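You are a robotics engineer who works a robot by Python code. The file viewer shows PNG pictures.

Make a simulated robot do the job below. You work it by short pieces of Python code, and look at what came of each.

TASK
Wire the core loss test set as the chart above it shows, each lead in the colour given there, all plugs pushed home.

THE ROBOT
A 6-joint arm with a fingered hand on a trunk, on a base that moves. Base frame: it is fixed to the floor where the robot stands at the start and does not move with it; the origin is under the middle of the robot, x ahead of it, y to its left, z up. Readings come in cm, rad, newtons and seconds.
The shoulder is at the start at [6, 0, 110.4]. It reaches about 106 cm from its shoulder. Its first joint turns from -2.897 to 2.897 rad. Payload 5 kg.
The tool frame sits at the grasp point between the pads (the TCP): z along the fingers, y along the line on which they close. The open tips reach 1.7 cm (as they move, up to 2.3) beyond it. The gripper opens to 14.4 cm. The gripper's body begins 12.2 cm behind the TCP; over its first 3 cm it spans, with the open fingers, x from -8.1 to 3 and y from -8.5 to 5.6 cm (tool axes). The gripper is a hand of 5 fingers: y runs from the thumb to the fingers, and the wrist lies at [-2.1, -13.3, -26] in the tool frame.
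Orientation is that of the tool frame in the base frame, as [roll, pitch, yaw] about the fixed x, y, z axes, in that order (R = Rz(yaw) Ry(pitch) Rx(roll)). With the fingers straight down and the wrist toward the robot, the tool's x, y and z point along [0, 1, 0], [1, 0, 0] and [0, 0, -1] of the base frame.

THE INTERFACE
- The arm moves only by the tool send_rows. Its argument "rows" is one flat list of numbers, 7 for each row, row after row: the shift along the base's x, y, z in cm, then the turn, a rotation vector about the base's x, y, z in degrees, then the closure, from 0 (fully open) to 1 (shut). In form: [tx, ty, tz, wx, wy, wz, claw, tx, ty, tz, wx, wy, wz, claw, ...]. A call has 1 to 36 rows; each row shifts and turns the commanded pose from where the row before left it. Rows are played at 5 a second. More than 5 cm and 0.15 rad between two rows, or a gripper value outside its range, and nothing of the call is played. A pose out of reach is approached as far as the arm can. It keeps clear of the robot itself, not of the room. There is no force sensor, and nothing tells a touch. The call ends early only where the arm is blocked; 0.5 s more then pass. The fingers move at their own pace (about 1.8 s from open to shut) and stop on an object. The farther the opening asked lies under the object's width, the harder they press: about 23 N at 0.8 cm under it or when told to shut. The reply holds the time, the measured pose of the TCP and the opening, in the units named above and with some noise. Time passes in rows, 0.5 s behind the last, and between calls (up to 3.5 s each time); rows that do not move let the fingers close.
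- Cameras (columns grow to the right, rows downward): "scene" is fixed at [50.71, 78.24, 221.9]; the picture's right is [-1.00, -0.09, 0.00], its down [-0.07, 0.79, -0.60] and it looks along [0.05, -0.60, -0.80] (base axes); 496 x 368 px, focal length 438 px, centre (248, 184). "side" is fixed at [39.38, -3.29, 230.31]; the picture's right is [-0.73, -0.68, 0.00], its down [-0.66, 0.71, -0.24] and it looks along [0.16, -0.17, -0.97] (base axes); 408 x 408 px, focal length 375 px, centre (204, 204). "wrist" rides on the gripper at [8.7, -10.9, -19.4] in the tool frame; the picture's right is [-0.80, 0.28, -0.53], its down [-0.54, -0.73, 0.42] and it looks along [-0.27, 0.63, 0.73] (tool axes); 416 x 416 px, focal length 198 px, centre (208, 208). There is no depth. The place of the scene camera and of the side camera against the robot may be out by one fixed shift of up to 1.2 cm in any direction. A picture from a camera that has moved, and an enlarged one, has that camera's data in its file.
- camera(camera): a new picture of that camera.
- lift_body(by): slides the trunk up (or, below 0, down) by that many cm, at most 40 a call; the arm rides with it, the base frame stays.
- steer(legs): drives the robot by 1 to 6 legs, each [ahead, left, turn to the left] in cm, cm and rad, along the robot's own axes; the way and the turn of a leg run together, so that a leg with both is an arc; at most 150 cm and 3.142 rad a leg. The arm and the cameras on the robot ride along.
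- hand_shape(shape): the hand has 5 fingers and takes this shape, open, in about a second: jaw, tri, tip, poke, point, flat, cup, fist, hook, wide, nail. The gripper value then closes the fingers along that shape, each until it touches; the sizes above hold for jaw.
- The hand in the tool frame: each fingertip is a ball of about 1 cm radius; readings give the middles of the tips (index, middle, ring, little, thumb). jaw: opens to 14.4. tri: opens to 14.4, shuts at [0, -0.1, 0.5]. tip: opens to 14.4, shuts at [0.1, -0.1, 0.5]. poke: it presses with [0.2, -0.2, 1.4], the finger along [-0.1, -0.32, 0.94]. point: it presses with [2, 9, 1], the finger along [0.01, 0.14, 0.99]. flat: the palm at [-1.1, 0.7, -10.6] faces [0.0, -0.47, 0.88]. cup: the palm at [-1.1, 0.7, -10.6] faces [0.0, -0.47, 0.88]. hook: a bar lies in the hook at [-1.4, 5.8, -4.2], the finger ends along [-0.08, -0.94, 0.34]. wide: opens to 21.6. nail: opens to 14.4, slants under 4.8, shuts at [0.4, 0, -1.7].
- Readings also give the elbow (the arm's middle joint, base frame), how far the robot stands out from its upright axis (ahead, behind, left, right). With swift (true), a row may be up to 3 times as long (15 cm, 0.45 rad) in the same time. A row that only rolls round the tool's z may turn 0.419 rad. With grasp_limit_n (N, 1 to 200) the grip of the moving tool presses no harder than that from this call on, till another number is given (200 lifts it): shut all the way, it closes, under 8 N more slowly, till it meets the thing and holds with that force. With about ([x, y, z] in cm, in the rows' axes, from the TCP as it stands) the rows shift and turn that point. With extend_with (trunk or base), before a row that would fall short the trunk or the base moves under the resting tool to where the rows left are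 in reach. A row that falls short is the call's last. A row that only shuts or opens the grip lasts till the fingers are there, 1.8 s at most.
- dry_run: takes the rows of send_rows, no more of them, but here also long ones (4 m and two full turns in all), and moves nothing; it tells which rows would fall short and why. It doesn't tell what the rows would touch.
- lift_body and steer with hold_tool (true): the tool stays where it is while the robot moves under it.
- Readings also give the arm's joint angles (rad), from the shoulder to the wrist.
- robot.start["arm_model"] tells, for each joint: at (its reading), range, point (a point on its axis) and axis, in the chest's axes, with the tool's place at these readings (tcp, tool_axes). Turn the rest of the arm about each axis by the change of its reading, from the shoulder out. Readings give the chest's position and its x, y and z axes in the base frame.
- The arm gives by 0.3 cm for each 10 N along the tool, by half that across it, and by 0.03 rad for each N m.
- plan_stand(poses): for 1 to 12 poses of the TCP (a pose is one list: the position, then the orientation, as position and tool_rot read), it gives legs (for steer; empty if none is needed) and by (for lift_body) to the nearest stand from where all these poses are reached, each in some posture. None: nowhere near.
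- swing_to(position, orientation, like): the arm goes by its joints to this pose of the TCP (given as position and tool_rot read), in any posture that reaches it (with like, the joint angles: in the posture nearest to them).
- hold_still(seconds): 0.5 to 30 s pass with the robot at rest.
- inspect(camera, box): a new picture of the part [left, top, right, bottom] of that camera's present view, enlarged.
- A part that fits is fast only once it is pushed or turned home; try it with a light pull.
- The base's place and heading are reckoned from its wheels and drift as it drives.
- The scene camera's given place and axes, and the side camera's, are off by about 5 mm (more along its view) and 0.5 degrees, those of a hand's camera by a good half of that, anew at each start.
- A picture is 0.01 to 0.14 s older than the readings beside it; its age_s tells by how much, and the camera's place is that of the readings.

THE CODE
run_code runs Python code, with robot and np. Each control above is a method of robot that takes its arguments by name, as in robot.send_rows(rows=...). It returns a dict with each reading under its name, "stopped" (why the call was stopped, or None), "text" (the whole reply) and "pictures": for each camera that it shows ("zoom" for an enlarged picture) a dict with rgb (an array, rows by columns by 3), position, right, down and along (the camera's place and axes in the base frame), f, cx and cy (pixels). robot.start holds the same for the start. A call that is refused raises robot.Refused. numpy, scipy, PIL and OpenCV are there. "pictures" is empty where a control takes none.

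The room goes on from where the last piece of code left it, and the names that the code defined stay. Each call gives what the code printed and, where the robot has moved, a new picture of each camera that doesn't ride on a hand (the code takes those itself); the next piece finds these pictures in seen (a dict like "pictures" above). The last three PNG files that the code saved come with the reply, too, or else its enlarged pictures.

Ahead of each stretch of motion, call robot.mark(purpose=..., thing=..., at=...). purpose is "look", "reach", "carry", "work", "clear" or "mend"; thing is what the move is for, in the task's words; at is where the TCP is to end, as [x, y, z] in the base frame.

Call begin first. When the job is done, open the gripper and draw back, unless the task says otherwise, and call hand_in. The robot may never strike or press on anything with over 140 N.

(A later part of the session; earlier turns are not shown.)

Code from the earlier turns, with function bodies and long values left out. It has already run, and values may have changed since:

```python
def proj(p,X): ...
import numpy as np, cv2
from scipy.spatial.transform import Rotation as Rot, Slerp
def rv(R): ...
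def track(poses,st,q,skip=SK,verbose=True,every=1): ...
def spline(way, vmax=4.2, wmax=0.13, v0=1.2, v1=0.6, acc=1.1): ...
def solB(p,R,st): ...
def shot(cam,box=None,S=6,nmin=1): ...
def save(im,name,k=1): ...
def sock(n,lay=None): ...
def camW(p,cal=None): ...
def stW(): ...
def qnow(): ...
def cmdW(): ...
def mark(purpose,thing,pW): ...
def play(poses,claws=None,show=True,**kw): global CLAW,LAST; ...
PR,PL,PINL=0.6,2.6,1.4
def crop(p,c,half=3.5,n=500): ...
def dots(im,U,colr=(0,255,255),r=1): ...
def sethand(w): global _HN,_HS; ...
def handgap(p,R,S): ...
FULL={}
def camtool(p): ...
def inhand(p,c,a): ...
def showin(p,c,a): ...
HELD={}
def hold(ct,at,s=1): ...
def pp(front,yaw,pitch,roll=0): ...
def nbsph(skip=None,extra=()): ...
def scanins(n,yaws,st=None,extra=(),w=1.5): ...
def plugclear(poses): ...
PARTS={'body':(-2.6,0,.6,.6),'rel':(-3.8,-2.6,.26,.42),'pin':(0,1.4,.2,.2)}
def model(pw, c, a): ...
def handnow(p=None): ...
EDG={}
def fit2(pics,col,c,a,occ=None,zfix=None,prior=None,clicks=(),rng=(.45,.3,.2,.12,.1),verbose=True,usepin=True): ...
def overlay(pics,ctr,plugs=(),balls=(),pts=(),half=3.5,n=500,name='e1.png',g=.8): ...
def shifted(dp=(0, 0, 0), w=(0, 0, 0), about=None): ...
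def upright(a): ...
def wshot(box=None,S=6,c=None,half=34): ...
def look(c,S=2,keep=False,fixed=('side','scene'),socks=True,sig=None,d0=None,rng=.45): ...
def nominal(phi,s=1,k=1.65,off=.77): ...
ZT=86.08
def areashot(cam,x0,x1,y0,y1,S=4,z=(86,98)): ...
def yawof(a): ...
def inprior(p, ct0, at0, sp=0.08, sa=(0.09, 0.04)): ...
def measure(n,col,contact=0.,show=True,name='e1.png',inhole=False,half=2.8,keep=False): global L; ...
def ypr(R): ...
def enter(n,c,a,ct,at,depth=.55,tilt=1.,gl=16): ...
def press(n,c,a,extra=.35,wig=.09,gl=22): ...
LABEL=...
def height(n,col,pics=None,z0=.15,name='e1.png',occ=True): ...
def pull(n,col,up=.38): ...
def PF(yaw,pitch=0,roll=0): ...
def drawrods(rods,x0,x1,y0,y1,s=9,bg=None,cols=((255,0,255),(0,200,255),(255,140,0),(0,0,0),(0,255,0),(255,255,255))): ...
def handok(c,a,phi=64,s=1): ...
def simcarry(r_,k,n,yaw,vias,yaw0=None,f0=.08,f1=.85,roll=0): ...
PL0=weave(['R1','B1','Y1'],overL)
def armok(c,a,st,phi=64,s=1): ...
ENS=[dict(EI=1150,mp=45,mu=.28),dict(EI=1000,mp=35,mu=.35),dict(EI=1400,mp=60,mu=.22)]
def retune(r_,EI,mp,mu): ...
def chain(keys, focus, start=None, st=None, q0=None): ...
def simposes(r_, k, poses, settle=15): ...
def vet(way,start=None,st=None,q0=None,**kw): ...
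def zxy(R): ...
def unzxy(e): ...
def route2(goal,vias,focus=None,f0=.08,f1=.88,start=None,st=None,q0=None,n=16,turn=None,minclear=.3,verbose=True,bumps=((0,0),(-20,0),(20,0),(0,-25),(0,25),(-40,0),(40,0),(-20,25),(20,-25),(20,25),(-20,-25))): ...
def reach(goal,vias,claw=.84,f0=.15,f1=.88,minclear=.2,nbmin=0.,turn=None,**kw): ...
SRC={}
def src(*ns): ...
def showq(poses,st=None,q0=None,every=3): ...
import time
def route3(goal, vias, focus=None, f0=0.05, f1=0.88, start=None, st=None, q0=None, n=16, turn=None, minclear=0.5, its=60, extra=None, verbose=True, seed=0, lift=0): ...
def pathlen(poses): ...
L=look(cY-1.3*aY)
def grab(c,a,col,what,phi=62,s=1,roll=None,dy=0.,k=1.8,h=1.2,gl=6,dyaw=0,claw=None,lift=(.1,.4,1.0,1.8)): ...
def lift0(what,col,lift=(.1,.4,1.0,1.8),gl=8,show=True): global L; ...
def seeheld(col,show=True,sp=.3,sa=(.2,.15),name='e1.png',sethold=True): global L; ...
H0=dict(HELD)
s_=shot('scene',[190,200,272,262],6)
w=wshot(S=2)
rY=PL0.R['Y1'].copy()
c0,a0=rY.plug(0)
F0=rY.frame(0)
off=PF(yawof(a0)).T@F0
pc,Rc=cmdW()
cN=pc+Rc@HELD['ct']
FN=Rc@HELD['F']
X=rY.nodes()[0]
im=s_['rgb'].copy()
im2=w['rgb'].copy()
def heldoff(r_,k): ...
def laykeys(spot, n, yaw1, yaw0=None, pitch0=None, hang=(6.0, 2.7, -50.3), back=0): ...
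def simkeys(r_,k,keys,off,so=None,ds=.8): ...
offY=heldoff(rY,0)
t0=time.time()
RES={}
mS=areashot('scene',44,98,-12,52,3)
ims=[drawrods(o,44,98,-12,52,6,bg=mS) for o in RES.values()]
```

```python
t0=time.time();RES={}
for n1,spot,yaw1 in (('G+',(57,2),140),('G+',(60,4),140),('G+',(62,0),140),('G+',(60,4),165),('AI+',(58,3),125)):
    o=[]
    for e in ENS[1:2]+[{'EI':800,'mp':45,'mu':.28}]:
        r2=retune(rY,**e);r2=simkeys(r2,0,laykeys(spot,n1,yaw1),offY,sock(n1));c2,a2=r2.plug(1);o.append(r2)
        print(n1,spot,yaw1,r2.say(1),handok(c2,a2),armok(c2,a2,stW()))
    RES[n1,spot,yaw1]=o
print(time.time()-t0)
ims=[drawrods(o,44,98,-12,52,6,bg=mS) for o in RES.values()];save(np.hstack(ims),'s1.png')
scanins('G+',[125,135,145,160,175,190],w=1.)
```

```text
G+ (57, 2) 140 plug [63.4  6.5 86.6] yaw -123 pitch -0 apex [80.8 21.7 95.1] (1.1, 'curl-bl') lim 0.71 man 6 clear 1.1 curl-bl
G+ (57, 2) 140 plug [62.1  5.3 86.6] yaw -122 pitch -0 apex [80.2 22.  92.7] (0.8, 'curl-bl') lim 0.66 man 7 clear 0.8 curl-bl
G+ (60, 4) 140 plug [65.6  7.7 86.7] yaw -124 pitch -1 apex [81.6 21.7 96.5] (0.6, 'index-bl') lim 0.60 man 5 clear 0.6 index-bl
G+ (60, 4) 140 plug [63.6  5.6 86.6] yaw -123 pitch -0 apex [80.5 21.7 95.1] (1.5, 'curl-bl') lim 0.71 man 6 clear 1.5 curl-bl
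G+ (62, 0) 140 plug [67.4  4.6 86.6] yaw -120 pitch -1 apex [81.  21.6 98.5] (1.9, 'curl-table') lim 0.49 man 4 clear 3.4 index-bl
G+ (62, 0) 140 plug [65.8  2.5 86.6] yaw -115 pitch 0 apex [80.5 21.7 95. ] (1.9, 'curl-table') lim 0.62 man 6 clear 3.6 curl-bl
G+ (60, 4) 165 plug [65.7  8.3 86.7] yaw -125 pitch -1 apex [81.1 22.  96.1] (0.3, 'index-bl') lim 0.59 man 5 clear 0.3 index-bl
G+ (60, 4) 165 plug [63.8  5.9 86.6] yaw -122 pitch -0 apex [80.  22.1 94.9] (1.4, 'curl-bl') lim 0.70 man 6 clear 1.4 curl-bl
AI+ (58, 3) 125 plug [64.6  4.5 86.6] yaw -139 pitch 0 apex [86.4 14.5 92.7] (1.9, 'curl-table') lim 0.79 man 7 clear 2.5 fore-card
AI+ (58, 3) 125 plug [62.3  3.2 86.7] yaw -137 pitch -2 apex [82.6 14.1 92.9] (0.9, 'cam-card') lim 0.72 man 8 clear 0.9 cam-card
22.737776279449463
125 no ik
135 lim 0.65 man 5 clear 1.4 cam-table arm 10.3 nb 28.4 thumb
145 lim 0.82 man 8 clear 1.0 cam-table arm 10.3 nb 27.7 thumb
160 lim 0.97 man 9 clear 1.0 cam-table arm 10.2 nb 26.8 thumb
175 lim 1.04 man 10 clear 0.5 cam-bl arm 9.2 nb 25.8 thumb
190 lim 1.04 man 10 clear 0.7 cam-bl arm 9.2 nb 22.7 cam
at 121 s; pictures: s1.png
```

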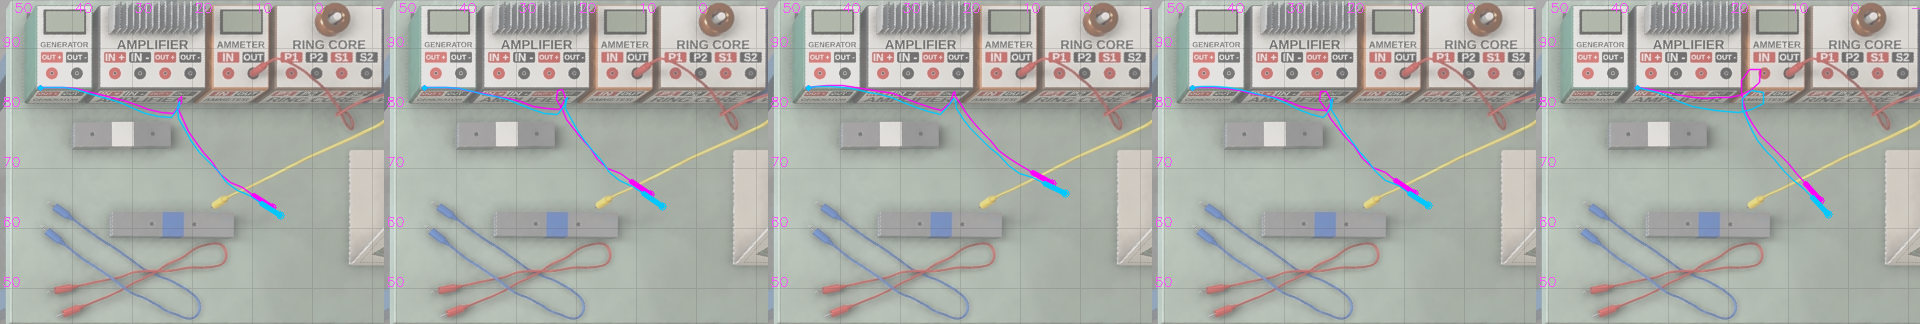

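```python
t0=time.time();R2_={}
for key,n2,yaws in ((('G+',(62,0),140),'AI+',(120,150,180)),(('AI+',(58,3),125),'G+',(140,180))):
    for yw in yaws:
        o=[]
        for r2 in RES[key]:
            r3=r2.copy();c2,a2=r3.plug(1);so=sock(n2)
            simcarry(r3,1,n2,yw,[[68,so[1]*.45,99],[77,so[1]-3,100]],yaw0=yawof(a2)%360);o.append(r3);print(key,n2,yw,r3.say(1))
        R2_[key,n2,yw]=o
print(time.time()-t0)
ims=[drawrods(o,60,104,0,60,6,bg=mS) for o in R2_.values()];save(np.hstack(ims),'s1.png')
```

```text
('G+', (62, 0), 140) AI+ 120 plug [83.3 35.2 92.2] yaw 118 pitch 89 apex [90.3 22.  95.8]
('G+', (62, 0), 140) AI+ 120 plug [83.3 35.2 92.2] yaw -56 pitch 90 apex [88.9 22.4 92.4]
('G+', (62, 0), 140) AI+ 150 plug [83.3 35.2 92.2] yaw 150 pitch 89 apex [90.  21.8 95.7]
('G+', (62, 0), 140) AI+ 150 plug [83.3 35.2 92.2] yaw -30 pitch 90 apex [88.9 22.2 92.5]
('G+', (62, 0), 140) AI+ 180 plug [83.3 35.2 92.2] yaw -176 pitch 89 apex [89.7 21.5 95.6]
('G+', (62, 0), 140) AI+ 180 plug [83.3 35.2 92.1] yaw -4 pitch 90 apex [88.9 22.  92.6]
('AI+', (58, 3), 125) G+ 140 plug [83.3 45.3 92.1] yaw -5 pitch 90 apex [66.7 39.6 85.8]
('AI+', (58, 3), 125) G+ 140 plug [83.3 45.3 92.1] yaw 138 pitch 88 apex [66.8 40.7 86. ]
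('AI+', (58, 3), 125) G+ 180 plug [83.3 45.3 92.1] yaw 19 pitch 90 apex [66.9 39.2 85.6]
('AI+', (58, 3), 125) G+ 180 plug [83.3 45.3 92.1] yaw 179 pitch 88 apex [67.1 39.9 85.7]
25.060917854309082
at 121 s; pictures: s1.png
```

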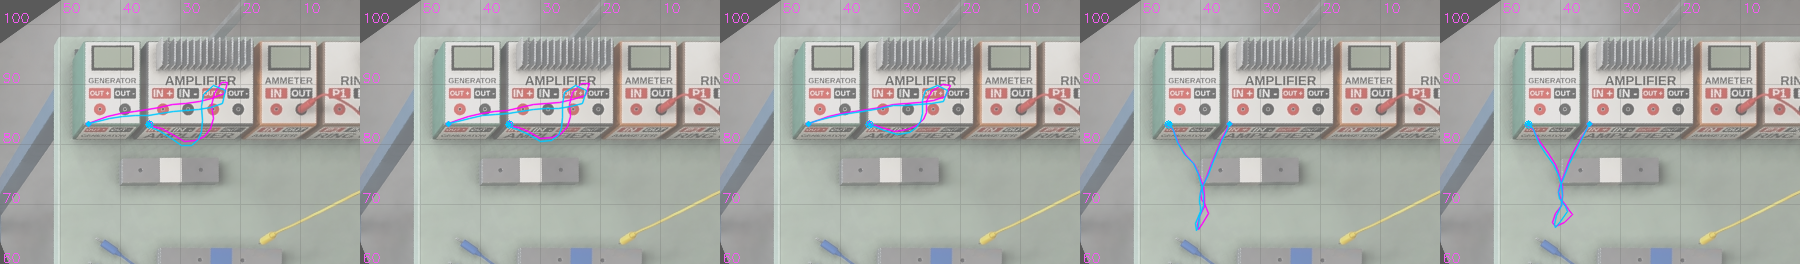

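```python
t0=time.time();R2_={}
key=('AI+',(58,3),125)
for nm,vias,f1 in (('a',[[72,10,104],[86,25,108],[88,40,102]],.7),('b',[[70,12,112],[84,30,118],[86,44,104]],.7),('c',[[74,10,101],[88,24,103],[90,42,100],[86,46,96]],.6)):
    o=[]
    for r2 in RES[key]:
        r3=r2.copy();c2,a2=r3.plug(1)
        simcarry(r3,1,'G+',145,vias,yaw0=yawof(a2)%360,f1=f1);o.append(r3);print(key,nm,r3.say(1))
    R2_[key,nm]=o
key=('G+',(62,0),140)
for nm,vias,f1 in (('d',[[68,15,104],[76,40,106],[80,46,102],[83,39,98]],.7),('e',[[70,14,112],[82,34,120],[86,40,106]],.7)):
    o=[]
    for r2 in RES[key]:
        r3=r2.copy();c2,a2=r3.plug(1)
        simcarry(r3,1,'AI+',135,vias,yaw0=yawof(a2)%360,f1=f1);o.append(r3);print(key,nm,r3.say(1))
    R2_[key,nm]=o
print(time.time()-t0)
ims=[drawrods(o,60,104,0,60,6,bg=mS) for o in R2_.values()];save(np.hstack(ims),'s1.png')
```

```text
('AI+', (58, 3), 125) a plug [83.3 45.3 92.2] yaw -13 pitch 90 apex [95.9 31.  90.5]
('AI+', (58, 3), 125) a plug [83.3 45.3 92.1] yaw 145 pitch 88 apex [95.8 31.  88.3]
('AI+', (58, 3), 125) b plug [83.3 45.3 92.2] yaw -16 pitch 90 apex [96.  29.6 91.7]
('AI+', (58, 3), 125) b plug [83.3 45.3 92.2] yaw 145 pitch 88 apex [95.8 32.1 89.9]
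('AI+', (58, 3), 125) c plug [83.3 45.3 92.1] yaw -60 pitch 90 apex [99.9 46.3 86.2]
('AI+', (58, 3), 125) c plug [83.3 45.3 92.1] yaw 145 pitch 88 apex [95.7 32.8 87.1]
('G+', (62, 0), 140) d plug [83.3 35.2 92.2] yaw 135 pitch 89 apex [85.3 21.6 92.5]
('G+', (62, 0), 140) d plug [83.3 35.2 92.2] yaw -44 pitch 90 apex [78.1 25.3 86.1]
('G+', (62, 0), 140) e plug [83.3 35.2 92.2] yaw 133 pitch 89 apex [96.1 24.6 97. ]
('G+', (62, 0), 140) e plug [83.3 35.2 92.1] yaw -43 pitch 90 apex [96.1 26.  93.6]
37.543798208236694
at 121 s; pictures: s1.png
```

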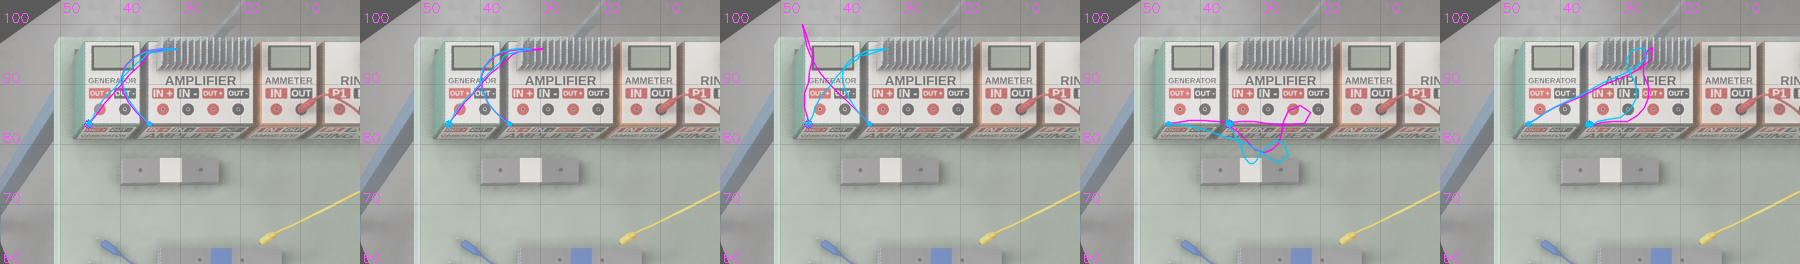

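```python
lib='''
def hann(P0,P1,n):
    out=[];w=rv(P1[1]@P0[1].T)
    for u in np.linspace(0,1,n+1)[1:]:
        v=u-np.sin(2*np.pi*u)/(2*np.pi);out.append((P0[0]+v*(P1[0]-P0[0]),Rot.from_rotvec(v*w).as_matrix()@P0[1]))
    return out
def check(poses,st=None,q0=None,minclear=.4,plug=True,nbmin=-.1,raise_=True):
    i=track(poses,st or stW(),qnow() if q0 is None else q0,verbose=False);nb=min(min(handgap(*P_,nbsph()).values()) for P_ in poses);pc=plugclear(poses) if plug else 9
    s='no ik' if i is None else 'n %d lim %.2f man %.1f jump %.2f clear %.1f %s-%s@%d seated %.1f plug %.1f'%(i['n'],i['lim'],i['man'],i['jump'],*i['clear'],nb,pc);print(s)
    ok=i is not None and i['lim']>.03 and i['man']>1.8 and i['clear'][0]>=minclear and nb>=nbmin and pc>.05
    if raise_ and not ok:raise RuntimeError('not safe: '+s)
    return i
'''
open('lib27.py','w').write(lib+open('lib26.py').read());exec(lib)
import inspect as _i
keys=laykeys((57.5,3.3),'AI+',128,hang=(6.3,2.3,-50.3))
print([(np.round(c,1),round(y),round(p)) for c,y,p in keys])
W_=[pp(*k) for k in keys];sethand(.9)
PA=hann(cmdW(),W_[0],14);PB=spline(W_,vmax=2.6,v0=.6)
i=check(PA+PB,raise_=False)
r2=retune(rY,EI=900,mp=45,mu=.28);r2.move(0,[(p+R@HELD['ct'],R@HELD['F']@offY) for p,R in (PA+PB)[1::2]],ds=.8,settle=15);c2,a2=r2.plug(1);print(r2.say(1),handok(c2,a2),armok(c2,a2,stW()))
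```

```text
[(array([ 51.2,   1. , 139.8]), 194, 47), (array([ 54.4,   4.4, 134.8]), 187, 52), (array([ 62.4,  13. , 125.8]), 169, 63), (array([ 73. ,  24.2, 113.8]), 145, 78), (array([ 81.7,  33.4, 101.1]), 128, 90), (array([83.3, 35.2, 93.9]), 128, 90)]
n 41 lim -1.96 man 1.7 jump 1.01 clear 2.8 cam-table@40 seated 19.0 plug 0.4
plug [62.4  4.2 86.6] yaw -141 pitch -1 apex [84.1 14.1 92.7] (0.8, 'cam-card') lim 0.75 man 8 clear 0.8 cam-card
at 121 s; pictures: none, as the robot has not moved
```

```python
print(solB(*W_[-1],stW()),solB(*W_[0],stW()))
q1=solB(*W_[0],stW());best=[]
for seed,f0 in ((0,.0),(1,.2),(2,.35)):
    w_=route3(W_[-1],[k[0] for k in keys[1:-1]],focus=HELD['ct'],start=W_[0],q0=q1,f0=f0,f1=.93,its=120,minclear=1.2,seed=seed);best.append(w_)
for w_ in best:
    print([ypr(R) for p,R in w_[::2]])
```

```text
[-0.61  1.17  1.1   1.8  -1.34 -1.88] [ 0.52 -0.42  1.79 -1.68 -1.92  1.66]
turn -64 [ 39. -32.   5.  -8.   4.  -2.  -6.  -2.  -0.] cost 34.2 n 24 lim 0.27 man 8.6 jump 0.23 clear (np.float64(2.8), 'cam', 'table', 23) q [-0.61  1.17  1.1   1.8  -1.34 -1.88]
turn -64 [ 34. -29.  -4.   0.   2.   2. -10.  -9.   7.] cost 35.5 n 25 lim 0.37 man 8.6 jump 0.28 clear (np.float64(2.8), 'cam', 'table', 24) q [-0.61  1.17  1.1   1.8  -1.34 -1.88]
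turn -64 [ 26. -31.  -4.  -5.  -1.   2. -24. -19.  25.] cost 37.4 n 26 lim 0.45 man 8.6 jump 0.28 clear (np.float64(2.8), 'cam', 'table', 25) q [-0.61  1.17  1.1   1.8  -1.34 -1.88]
[(-166, 49, -3), (-165, 53, -12), (-162, 55, -23), (-160, 55, -31), (-166, 57, -32), (-186, 66, -24), (-212, 80, -10), (-232, 90, 0)]
[(-166, 47, 0), (-166, 47, 0), (-161, 51, -8), (-158, 53, -21), (-164, 52, -29), (-185, 60, -25), (-212, 76, -12), (-232, 90, 0)]
[(-166, 47, 0), (-166, 47, 0), (-166, 47, 0), (-167, 50, -11), (-169, 50, -28), (-178, 55, -29), (-205, 73, -13), (-232, 90, 0)]
at 121 s; pictures: none, as the robot has not moved
```

```python
o=[]
for w_ in best[:2]:
    PB=spline([W_[0]]+w_,vmax=2.6,v0=.6);i=check(PA+PB,raise_=False)
    for EI in (850,1100):
        r2=retune(rY,EI=EI,mp=45,mu=.28);r2.move(0,[(p+R@HELD['ct'],R@HELD['F']@offY) for p,R in (PA+PB)[1::2]+PB[-1:]],ds=.8,settle=15);c2,a2=r2.plug(1);print(r2.say(1),handok(c2,a2),armok(c2,a2,stW()));o.append(r2);sethand(.9)
save(drawrods(o,44,98,-12,52,9,bg=mS),'s1.png')
```

```text
n 43 lim 0.27 man 8.6 jump 0.22 clear 2.8 cam-table@42 seated 17.6 plug 0.4
plug [61.3  4.6 86.6] yaw -142 pitch -1 apex [81.1 11.4 96.3] (0.3, 'cam-card') lim 0.74 man 8 clear 0.3 cam-card
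plug [63.6  4.8 86.6] yaw -145 pitch 1 apex [86.3 13.6 92.6] (1.1, 'cam-card') lim 0.79 man 7 clear 1.1 cam-card
n 44 lim 0.37 man 8.6 jump 0.28 clear 2.8 cam-table@43 seated 17.7 plug 0.4
plug [62.1  4.8 86.6] yaw -145 pitch -1 apex [84.4 13.8 92.7] (0.1, 'cam-card') lim 0.76 man 8 clear 0.1 cam-card
plug [63.3  5.5 86.6] yaw -145 pitch 1 apex [86.  13.9 92.6] (1.3, 'cam-card') lim 0.79 man 8 clear 1.3 cam-card
at 121 s; pictures: s1.png
```

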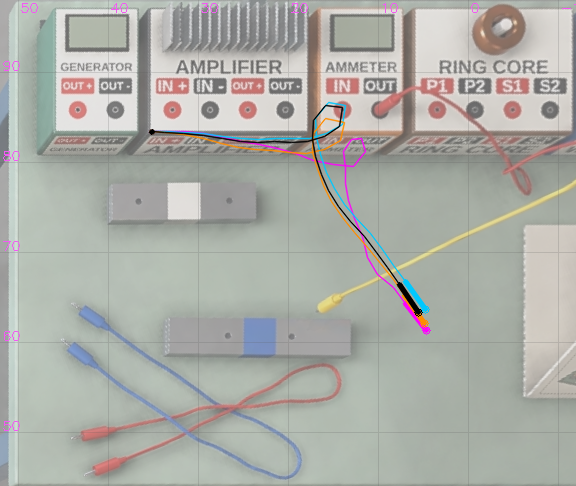

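```python
sh=np.array([1.2,1.2,0]);w_=best[1];n_=len(w_)
W0=(W_[0][0]+sh,W_[0][1]);w2=[(p+sh*(1-(j+1)/n_)+[0,0,.15],R) for j,(p,R) in enumerate(w_)]
PA=hann(cmdW(),W0,14);PB=spline([W0]+w2,vmax=2.6,v0=.6);sethand(.9);check(PA+PB)
mark('carry','yellow lead to AMPLIFIER IN +',PB[-1][0]);play(PA+PB,1.0,grasp_limit_n=10)
c,a,ct,at=measure('AI+','y')
s_=shot('scene',[100,130,300,340],4);save(s_['rgb'],'s1.png')
```

```text
n 44 lim 0.39 man 8.6 jump 0.28 clear 2.9 cam-table@43 seated 17.9 plug 0.6
t 130.7 pinch [83.26 35.57 95.67] err [-0.12 -0.04 -0.07] [-0.09 -0.    0.13] w 0.44 tips [0.45, 1.13, -1.59] [0.3, -1.58, -1.77] q [-0.6   1.16  1.13  1.79 -1.33 -1.87] z 116.73
no sockets seen
n [52, 31, 0] inl 78 | in hand [ 1.64 -0.21 -0.43] phi 71.8 side -3.9 moved tip [-0.27  0.22  0.59] | tip-sock [ 0.56 -0.38  0.67] sd [0.04 0.02] gap 2.06 lean [-1.26  3.54]
at 131 s; pictures: scene, side, e1.png, s1.png
```

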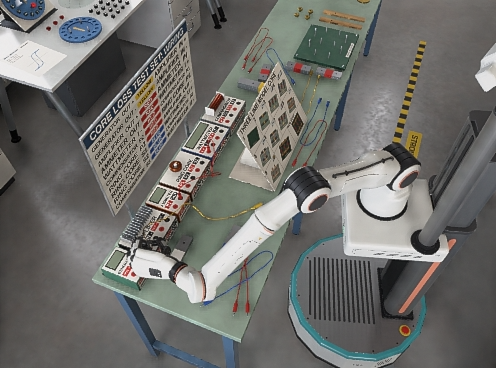

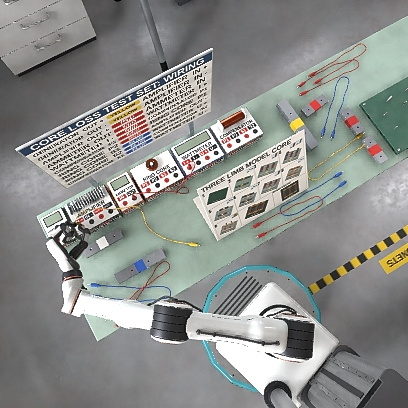

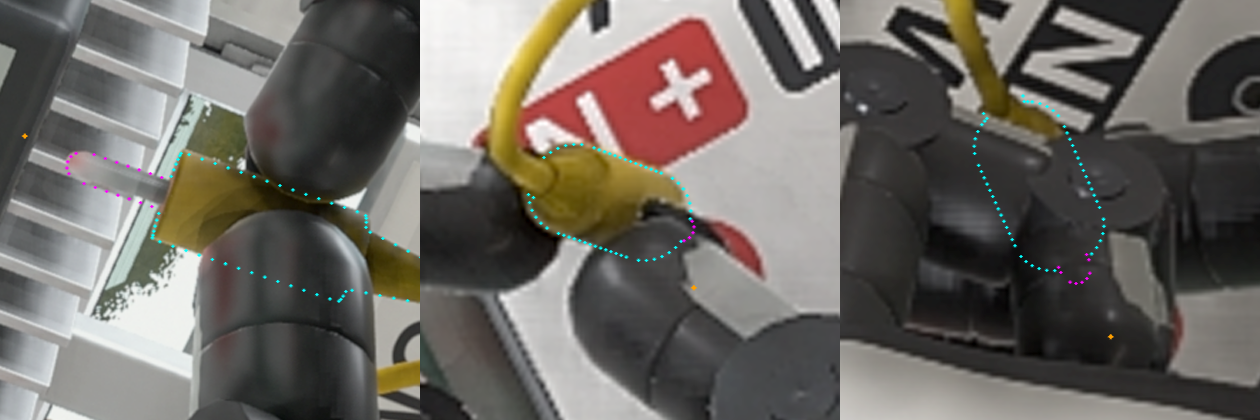

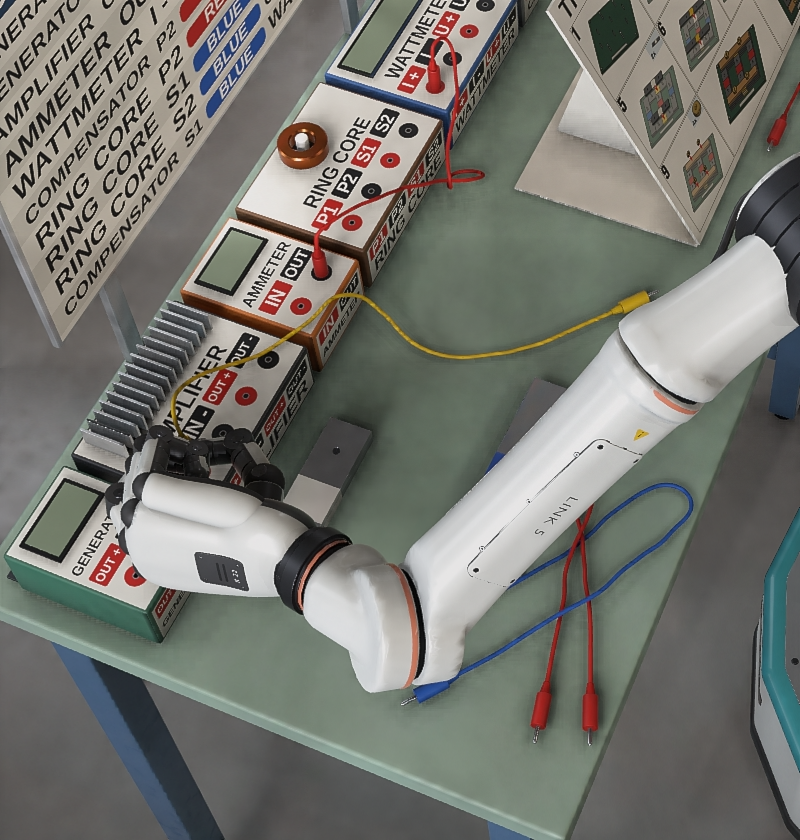

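```python
lib='''
def align(n,c,a,ct,at,h=.28,tilt=1.,gl=12):
    so=sock(n);hold(ct,at,HELD['s']);pc,Rc=cmdW();tip=c+PINL*a;tipc=pc+Rc@(ct+PINL*at);w=upright(a)*tilt;d=so+[0,0,h]-tip
    m=max(2,int(np.ceil(max(np.linalg.norm(w)/.05,np.linalg.norm(d)/.4))))
    P=[shifted(np.r_[d[:2]*min(1,(i+1.5)/m),d[2]*(i+1)/m],w*(i+1)/m,tipc) for i in range(m)]
    sethand(1.);check(P,minclear=.2,plug=False,nbmin=-.6)
    mark('carry','plug to '+LABEL[n],P[-1][0]);return play(P,1.0,grasp_limit_n=gl)
'''
open('lib28.py','w').write(lib);exec(lib)
align('AI+',c,a,ct,at)
c,a,ct,at=measure('AI+','y')
w=wshot(S=2);save(w['rgb'],'s2.png')
```

```text
n 2 lim 0.91 man 8.7 jump 0.02 clear 3.3 cam-table@0 seated 19.3 plug 9.0
t 132.1 pinch [82.84 35.75 95.34] err [-0.05 -0.06 -0.07] [-0.11  0.28 -0.3 ] w 0.41 tips [0.45, 1.13, -1.59] [0.3, -1.58, -1.77] q [-0.6   1.13  1.14  1.81 -1.3  -1.84] z 116.73
no sockets seen
n [54, 26, 0] inl 71 | in hand [ 1.69 -0.23 -0.48] phi 73.0 side -4.2 moved tip [ 0.06 -0.03 -0.08] | tip-sock [-0.08  0.06  0.24] sd [0.06 0.03] gap 1.64 lean [ 0.95 -0.85]
at 132 s; pictures: scene, side, e1.png, s2.png
```

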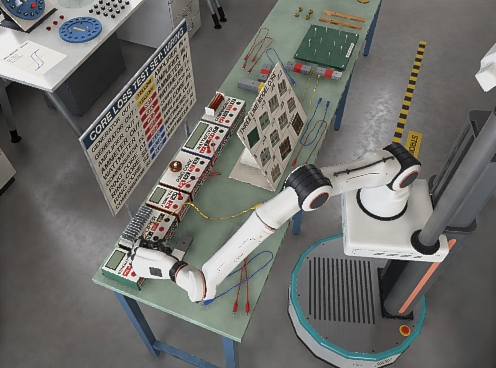

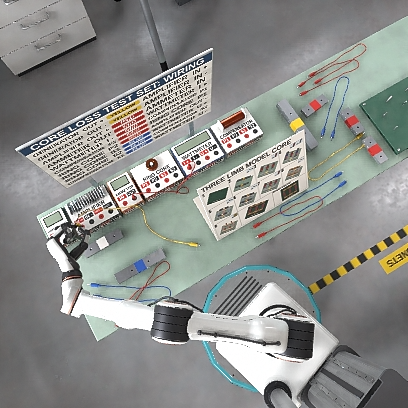

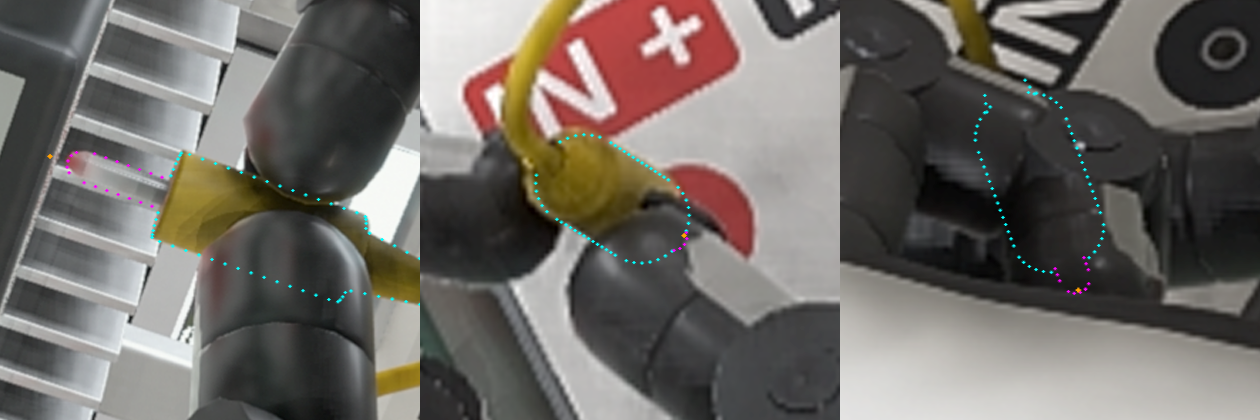

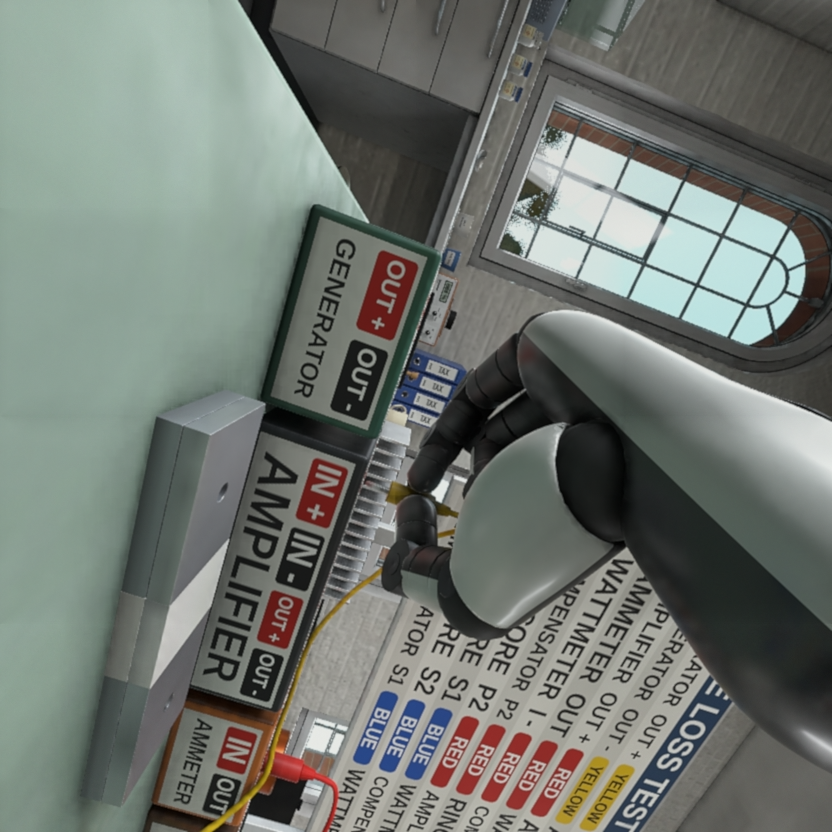

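```python
def showedges(c,a,half=2.0,n=620,name='e1.png',pts=(),idx=None):
    ims=[]
    for j,(p,o) in enumerate(zip(EDG['pics'],EDG['obs'])):
        if idx is not None and j not in idx:continue
        q=crop(p,c-1.*a,half,n);pw=camW(q);im=(255*(q['rgb']/255.)**.7).astype(np.uint8);X,N,K=model(pw,c,a);dots(im,proj(pw,X))
        if len(o[0]):dots(im,(o[1]+.5-[p['cx'],p['cy']])/p['f']*q['f']+[q['cx'],q['cy']]-.5,(255,0,0))
        for x in pts:dots(im,proj(pw,x),(255,160,0),2)
        ims.append(im)
    save(np.hstack(ims),name)
showedges(c,a,idx=(0,1),pts=[sock('AI+')]);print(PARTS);src('colmask','occluded','handnow')
```

```text
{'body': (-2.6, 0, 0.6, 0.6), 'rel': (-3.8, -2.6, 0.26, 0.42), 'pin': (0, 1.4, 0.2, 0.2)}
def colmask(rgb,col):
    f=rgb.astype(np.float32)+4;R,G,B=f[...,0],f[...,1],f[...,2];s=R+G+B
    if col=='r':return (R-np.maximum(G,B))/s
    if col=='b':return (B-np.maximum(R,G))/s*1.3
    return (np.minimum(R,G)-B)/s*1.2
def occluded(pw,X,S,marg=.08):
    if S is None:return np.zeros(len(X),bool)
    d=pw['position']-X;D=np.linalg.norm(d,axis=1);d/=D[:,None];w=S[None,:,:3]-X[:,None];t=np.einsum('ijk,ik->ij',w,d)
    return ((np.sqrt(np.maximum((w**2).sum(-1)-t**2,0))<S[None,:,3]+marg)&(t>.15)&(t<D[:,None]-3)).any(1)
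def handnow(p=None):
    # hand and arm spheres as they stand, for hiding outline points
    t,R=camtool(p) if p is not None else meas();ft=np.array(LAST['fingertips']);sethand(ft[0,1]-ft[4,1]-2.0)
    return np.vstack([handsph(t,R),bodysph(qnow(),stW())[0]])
at 132 s; pictures: e1.png
```

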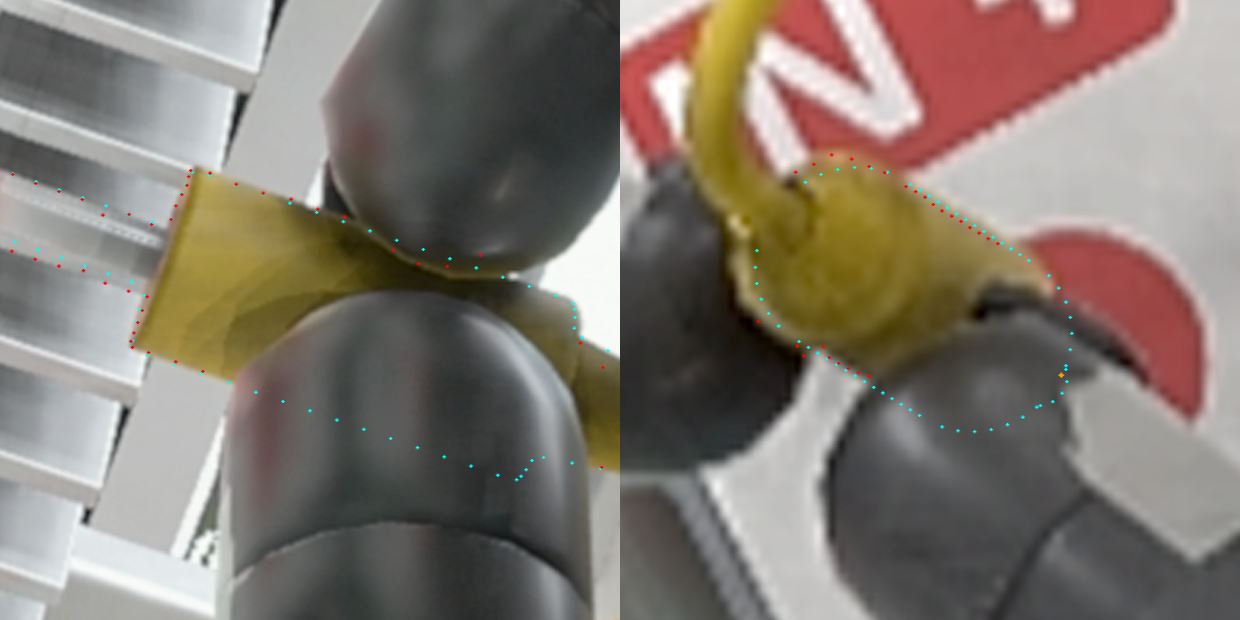

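```python
oc=handnow(L[0]);oc2=oc.copy();oc2[:,3]-=.3
print('cam',camW(L[0])['position'])
for o_ in (oc,oc2):
    p0=inprior(L[0],HELD['ct'],HELD['at'],.2)
    c_,a_=fit2(L,'y',c,a,occ=o_,prior=p0,verbose=False);print([len(o[0]) for o in EDG['obs']],EDG['inl'],'tip',c_+PINL*a_-sock('AI+'),EDG['tipsd'],'lean',np.degrees(-a_[:2]));showin(L[0],c_,a_)
showedges(c_,a_,idx=(0,1),pts=[sock('AI+')])
```

```text
cam [62.43 44.82 92.31]
[54, 25, 0] 70 tip [-0.07  0.04  0.24] [0.06 0.03 0.01] lean [ 0.74 -0.61]
in hand: front [ 1.69 -0.24 -0.47] phi 72.7 side -4.1 grip at -1.64 offset [-0.23 -0.07  0.72]
[55, 24, 0] 67 tip [-0.07  0.05  0.24] [0.06 0.03 0.01] lean [ 0.72 -0.8 ]
in hand: front [ 1.69 -0.23 -0.47] phi 72.8 side -4.0 grip at -1.64 offset [-0.23 -0.07  0.73]
at 132 s; pictures: e1.png
```

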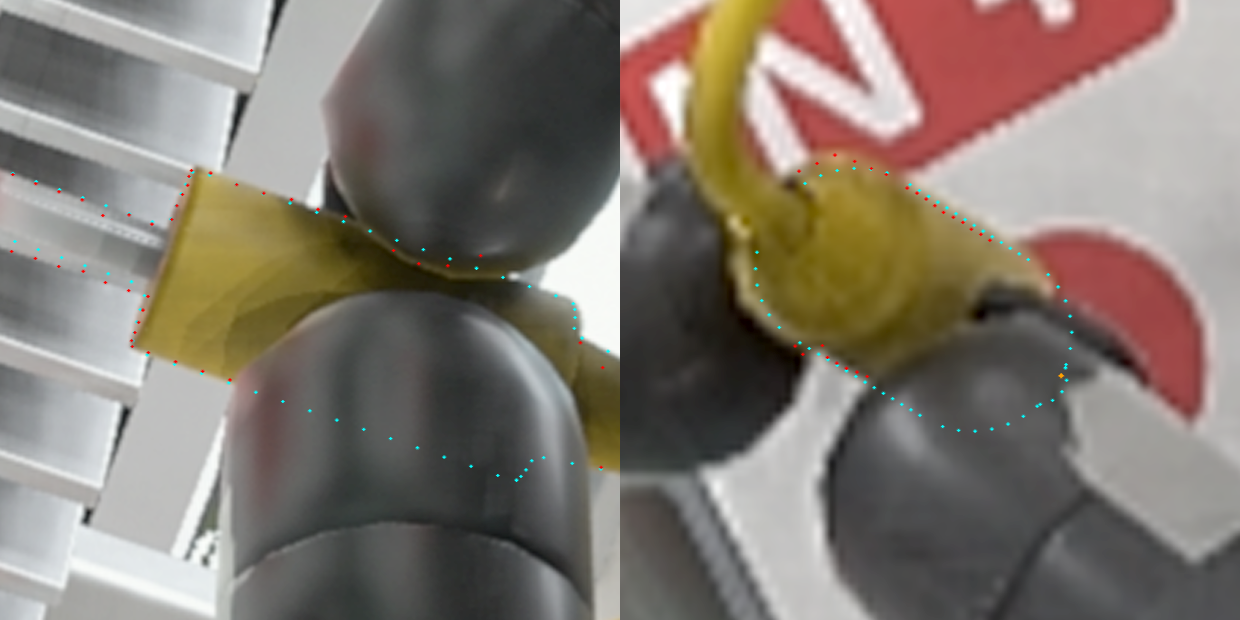

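```python
s=SRC['fit2'][1]
s=s.replace("verbose=True,usepin=True):","verbose=True,usepin=True,wfree=None):")
s=s.replace("c0,a0=c.copy(),a.copy();MK=[]","c0,a0=c.copy(),a.copy();MK=[];dw=np.zeros(3);nP=len(PW);isw=np.array([pw['cam']=='wrist' for pw in PW]);pos0=[pw['position'].copy() for pw in PW];Cw=np.eye(3)*1e3\n    if wfree is not None and isw.any():\n        e=c-pos0[int(isw.argmax())];e/=np.linalg.norm(e);Cw=(np.eye(3)-np.outer(e,e))/wfree[0]+np.outer(e,e)/wfree[1]")
s=s.replace("(proj(pw,(X[keep]-c)@Rr.T+cc)-tgt)","(proj(pw,(X[keep]-c)@Rr.T+cc-isw[i]*x[-3:])-tgt)")
s=s.replace("o.append(x[5:]/.012)","o.append(x[5:5+nP]/.012);o.append(Cw@(dw+x[-3:]))")
s=s.replace("o.append(prior(cc,aa))","o.append(prior(cc-dw-x[-3:],aa) if getattr(prior,'hand',False) else prior(cc,aa))")
s=s.replace("f=least_squares(res,np.zeros(5+len(PW)),x_scale=.05);c,a=par(f.x)","f=least_squares(res,np.zeros(8+len(PW)),x_scale=.05);c,a=par(f.x);dw=dw+f.x[-3:]\n        for i,pw in enumerate(PW):pw['position']=pos0[i]+isw[i]*dw")
s=s.replace("EDG.update(obs=obs,","EDG.update(dw=dw,obs=obs,")
s=s.replace("    if verbose:print('plug c'","    if wfree is not None:\n        for p in pics:\n            if p['cam']=='wrist':p['dv']=p.get('dv',np.zeros(6))+np.r_[OW()[0].T@dw,0,0,0]\n    if verbose:print('plug c'")
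lib=s+'''
def measure(n,col,contact=0.,show=True,name='e1.png',inhole=False,half=2.4,keep=False,relook=True,sp=.1):
    global L
    so=sock(n);pc,Rc=cmdW();cen=pc+Rc@(HELD['ct']-.6*HELD['at'])+[0,0,contact]
    if relook:L=look(cen,sig=[.1,.1,.4] if contact else None,d0=[0,0,contact] if contact else None,keep=keep);L[0]['dv0']=L[0].get('dv',np.zeros(6)).copy()
    L[0]['dv']=L[0]['dv0'].copy()
    ns=len(L[0].get('full',{}).get('obs',{}));wf=(.03,.15) if ns>=3 else (.1+.5*abs(contact),.2)
    t,R=camtool(L[0]);cp,ap=t+R@HELD['ct'],R@HELD['at'];p0=inprior(L[0],HELD['ct'],HELD['at'],sp)
    if inhole:pr=lambda c,a:np.r_[p0(c,a)*.5,(c+a*(c[2]-so[2])-so)[:2]/.03]
    else:pr=p0;pr.hand=True
    oc=handnow(L[0]);oc[:,3]-=.1
    c,a=fit2(L,col,cp,ap,occ=oc,prior=pr,usepin=not inhole,verbose=False,wfree=wf);ct,at=inhand(L[0],c,a);tip=c+PINL*a
    print('n',[len(o[0]) for o in EDG['obs']],'inl',EDG['inl'],'dw',EDG['dw'],'| in hand',ct,'phi %.1f side %.1f'%(np.degrees(np.arctan2(at[0],at[2])),np.degrees(np.arcsin(at[1]))),'moved tip',ct+PINL*at-HELD['ct']-PINL*HELD['at'],
      '| tip-sock',tip-so,'sd',EDG['tipsd'][:2],'gap %.2f'%(c[2]-so[2]),'lean',np.degrees(-a[:2]))
    if show:overlay(L,c-.6*a,[(c,a)],pts=[so],half=half,n=460,name=name)
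    return c,a,ct,at
'''
open('lib29.py','w').write(lib);exec(lib)
L[0]['dv0']=np.zeros(6)
c,a,ct,at=measure('AI+','y',relook=False)
showedges(c,a,idx=(0,1),pts=[sock('AI+')])
```

```text
n [55, 32, 0] inl 78 dw [0.1  0.09 0.04] | in hand [ 1.68 -0.21 -0.43] phi 71.8 side -3.5 moved tip [ 0.05  0.01 -0.  ] | tip-sock [0.1  0.11 0.28] sd [0.06 0.03] gap 1.68 lean [-0.3  -0.34]
at 132 s; pictures: e1.png
```

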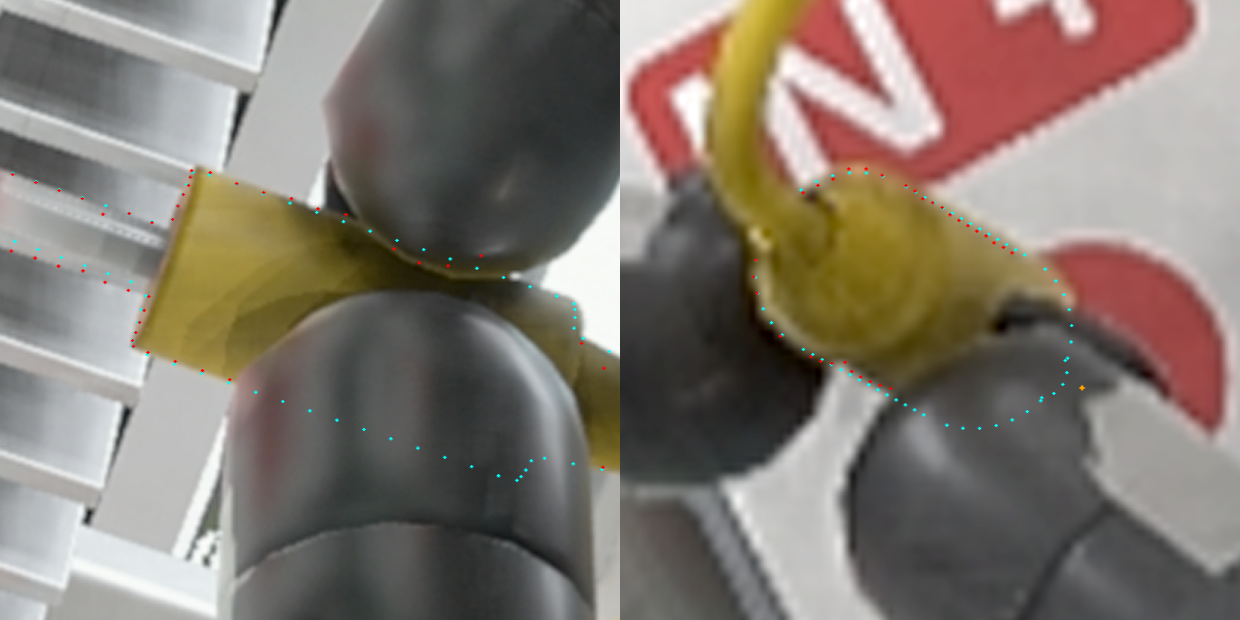

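```python
c=c-np.array([.03,.02,0])
enter('AI+',c,a,ct,at)
c,a,ct,at=measure('AI+','y')
```

```text
home clearance (np.float64(1.7), 'cam', 'table', 4) lim 0.88
t 133.4 pinch [82.84 35.91 94.56] err [ 0.01  0.17 -0.02] [ 0.2  -0.08 -0.13] w 0.33 tips [0.45, 1.13, -1.59] [0.25, -1.41, -1.76] q [-0.6   1.15  1.14  1.81 -1.3  -1.83] z 116.73
no sockets seen
n [42, 31, 0] inl 66 dw [0.17 0.17 0.08] | in hand [ 1.58 -0.25 -0.42] phi 71.1 side -5.3 moved tip [-0.11 -0.08  0.03] | tip-sock [ 0.07 -0.   -0.42] sd [0.06 0.03] gap 0.97 lean [0.93 1.72]
at 133 s; pictures: scene, side, e1.png
```

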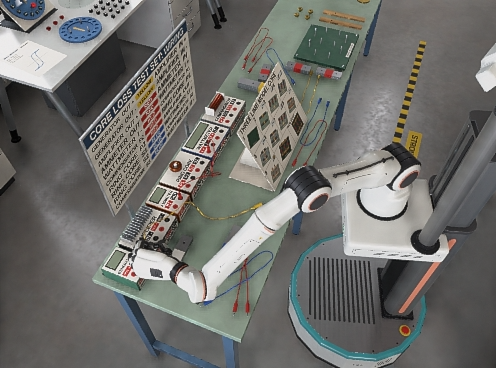

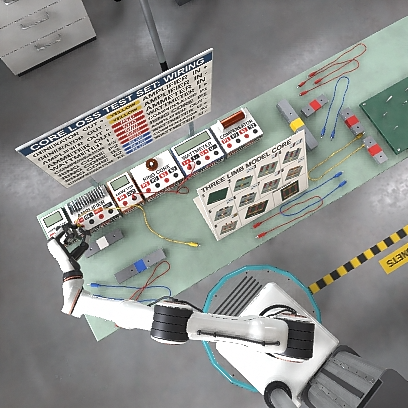

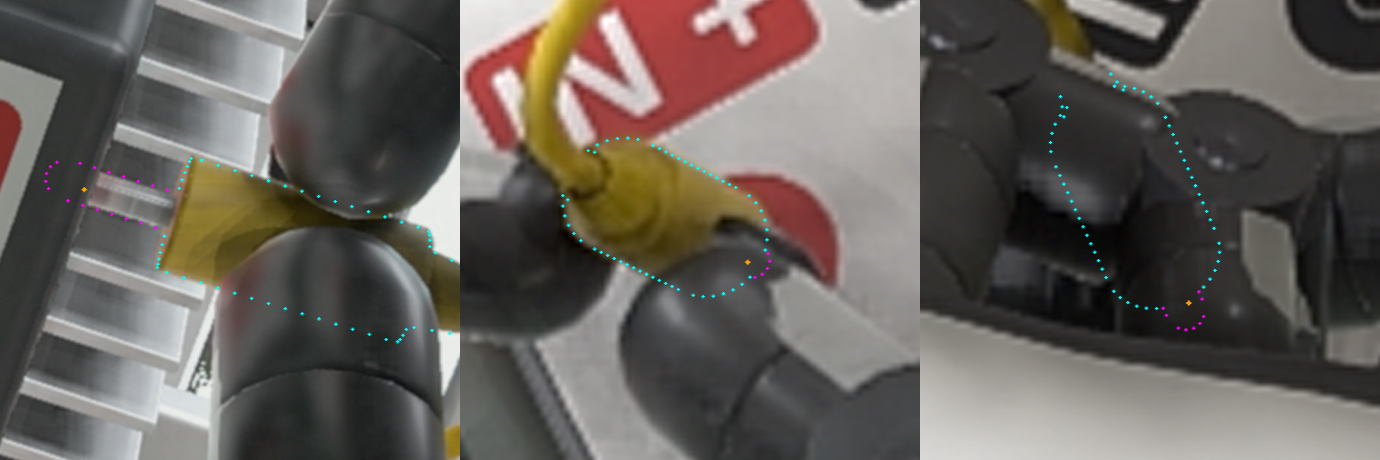

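```python
hold(ct,at,1)
c,a,ct,at=measure('AI+','y',inhole=True,relook=False,show=False)
press('AI+',c,a)
hold(ct,at,1)
c,a,ct,at=measure('AI+','y',inhole=True,contact=.15,sp=.25)
import inspect
print([k for k in ('height','upright','shifted','hang','sideview','nominal','solB','plugclear') if k in globals()])
```

```text
n [32, 31, 0] inl 56 dw [0.07 0.18 0.11] | in hand [ 1.56 -0.22 -0.38] phi 71.7 side -5.6 moved tip [-0.02  0.02  0.02] | tip-sock [-0.   -0.01 -0.38] sd [0.03 0.02] gap 1.01 lean [1.55 1.39]
shift [-0.09 -0.08] down 1.26
t 135.1 pinch [82.69 35.74 93.59] err [-0.06  0.08  0.27] [ 0.34 -0.24 -0.22] w 0.16 tips [0.46, 1.1, -1.5] [0.09, -1.37, -1.6] q [-0.6   1.17  1.13  1.8  -1.3  -1.81] z 116.73
no sockets seen
n [21, 31, 0] inl 46 dw [ 0.05  0.17 -0.02] | in hand [ 1.28 -0.12 -0.42] phi 70.5 side -2.2 moved tip [-0.28  0.18 -0.02] | tip-sock [ 0.06 -0.04 -1.33] sd [0.04 0.03] gap 0.06 lean [-1.77  0.28]
['height', 'upright', 'shifted', 'hang', 'sideview', 'nominal', 'solB', 'plugclear']
at 135 s; pictures: scene, side, e1.png
```

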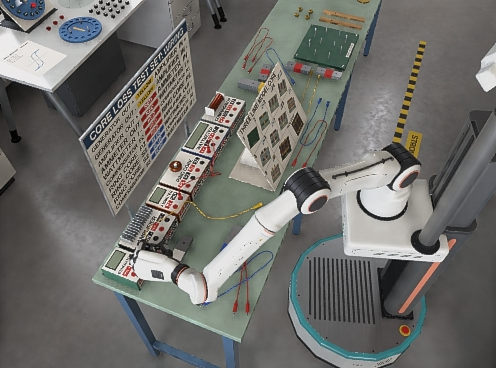

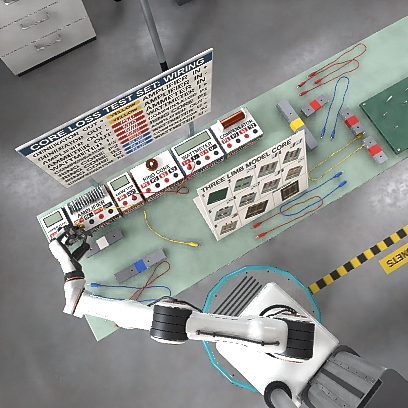

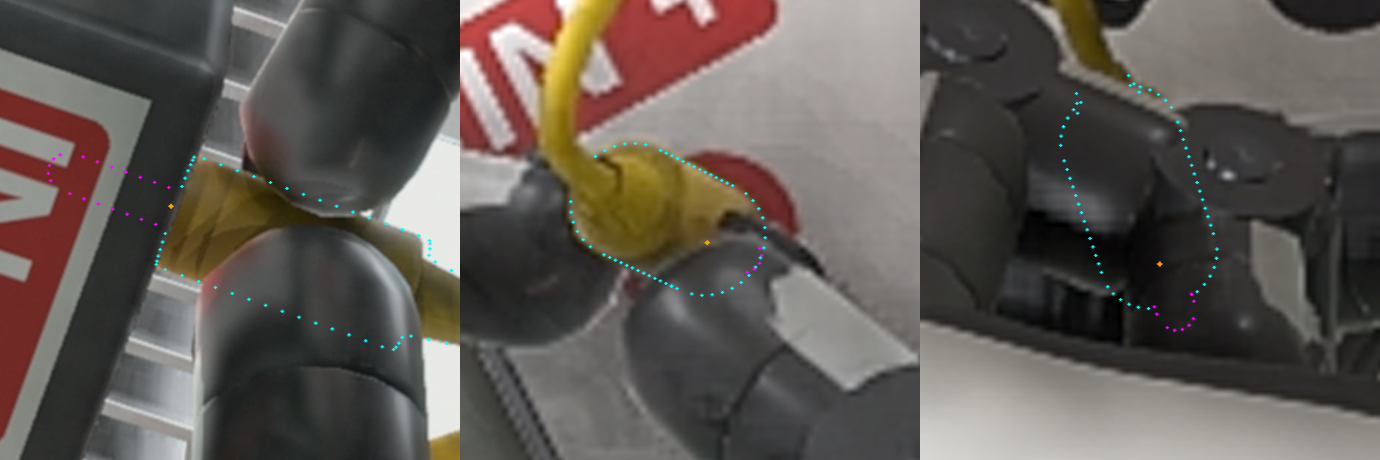

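```python
print(height('AI+','y'))
print(pull('AI+','y',up=.55))
w=wshot(c=sock('AI+')+[0,0,1.2]);q=crop(w,sock('AI+')+[0,0,1.2],2.4,460);save(q['rgb'],'s1.png')
```

```text
AI+ gap -0.14 sd 0.10 lean [-0.1   0.27] n [30, 0]
[[[241 240 238]
  [241 240 239]
  [240 240 238]
  ...
  [ 82  80  77]
  [ 76  73  70]
  [ 69  66  63]]

 [[241 240 239]
  [241 240 239]
  [241 241 239]
  ...
  [ 74  72  67]
  [ 69  66  63]
  [ 63  60  57]]

 [[242 241 239]
  [242 241 239]
  [242 241 239]
  ...
  [ 67  64  61]
  [ 63  60  57]
  [ 60  57  53]]

 ...

 [[113 105  98]
  [114 107  99]
  [115 109 100]
  ...
  [ 80  81  77]
  [ 78  80  77]
  [ 78  80  76]]

 [[111 103  95]
  [113 105  98]
  [115 108 100]
  ...
  [ 78  78  76]
  [ 77  78  74]
  [ 77  77  73]]

 [[110 101  94]
  [112 104  97]
  [114 107  99]
  ...
  [ 76  77  73]
  [ 76  76  73]
  [ 74  76  72]]]
t 136.2 pinch [82.68 35.7  93.75] err [-0.07  0.04 -0.12] [ 0.13  0.05 -0.34] w 0.26 tips [0.55, 1.07, -1.67] [0.38, -1.51, -1.75] q [-0.6   1.16  1.14  1.8  -1.3  -1.82] z 116.78
AI+ gap -0.20 sd 0.10 lean [ 0.29 -0.37] n [32, 0]
[[[239 238 237]
  [239 238 237]
  [239 238 237]
  ...
  [ 80  78  76]
  [ 74  73  70]
  [ 69  67  63]]

 [[239 239 237]
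  [239 239 237]
  [239 238 237]
  ...
  [ 72  70  66]
  [ 67  66  61]
  [ 63  61  58]]

 [[239 239 237]
  [239 239 237]
  [239 239 237]
  ...
  [ 66  63  60]
  [ 61  60  57]
  [ 60  57  53]]

 ...

 [[196 187 182]
  [195 187 181]
  [192 183 177]
  ...
  [ 73  69  67]
  [ 72  69  67]
  [ 72  69  67]]

 [[186 177 171]
  [188 180 174]
  [187 178 173]
  ...
  [ 72  67  67]
  [ 72  67  67]
  [ 72  69  67]]

 [[172 163 158]
  [177 168 163]
  [179 170 165]
  ...
  [ 72  67  67]
  [ 72  67  66]
  [ 70  67  66]]]
at 136 s; pictures: scene, side, e1.png, s1.png
```

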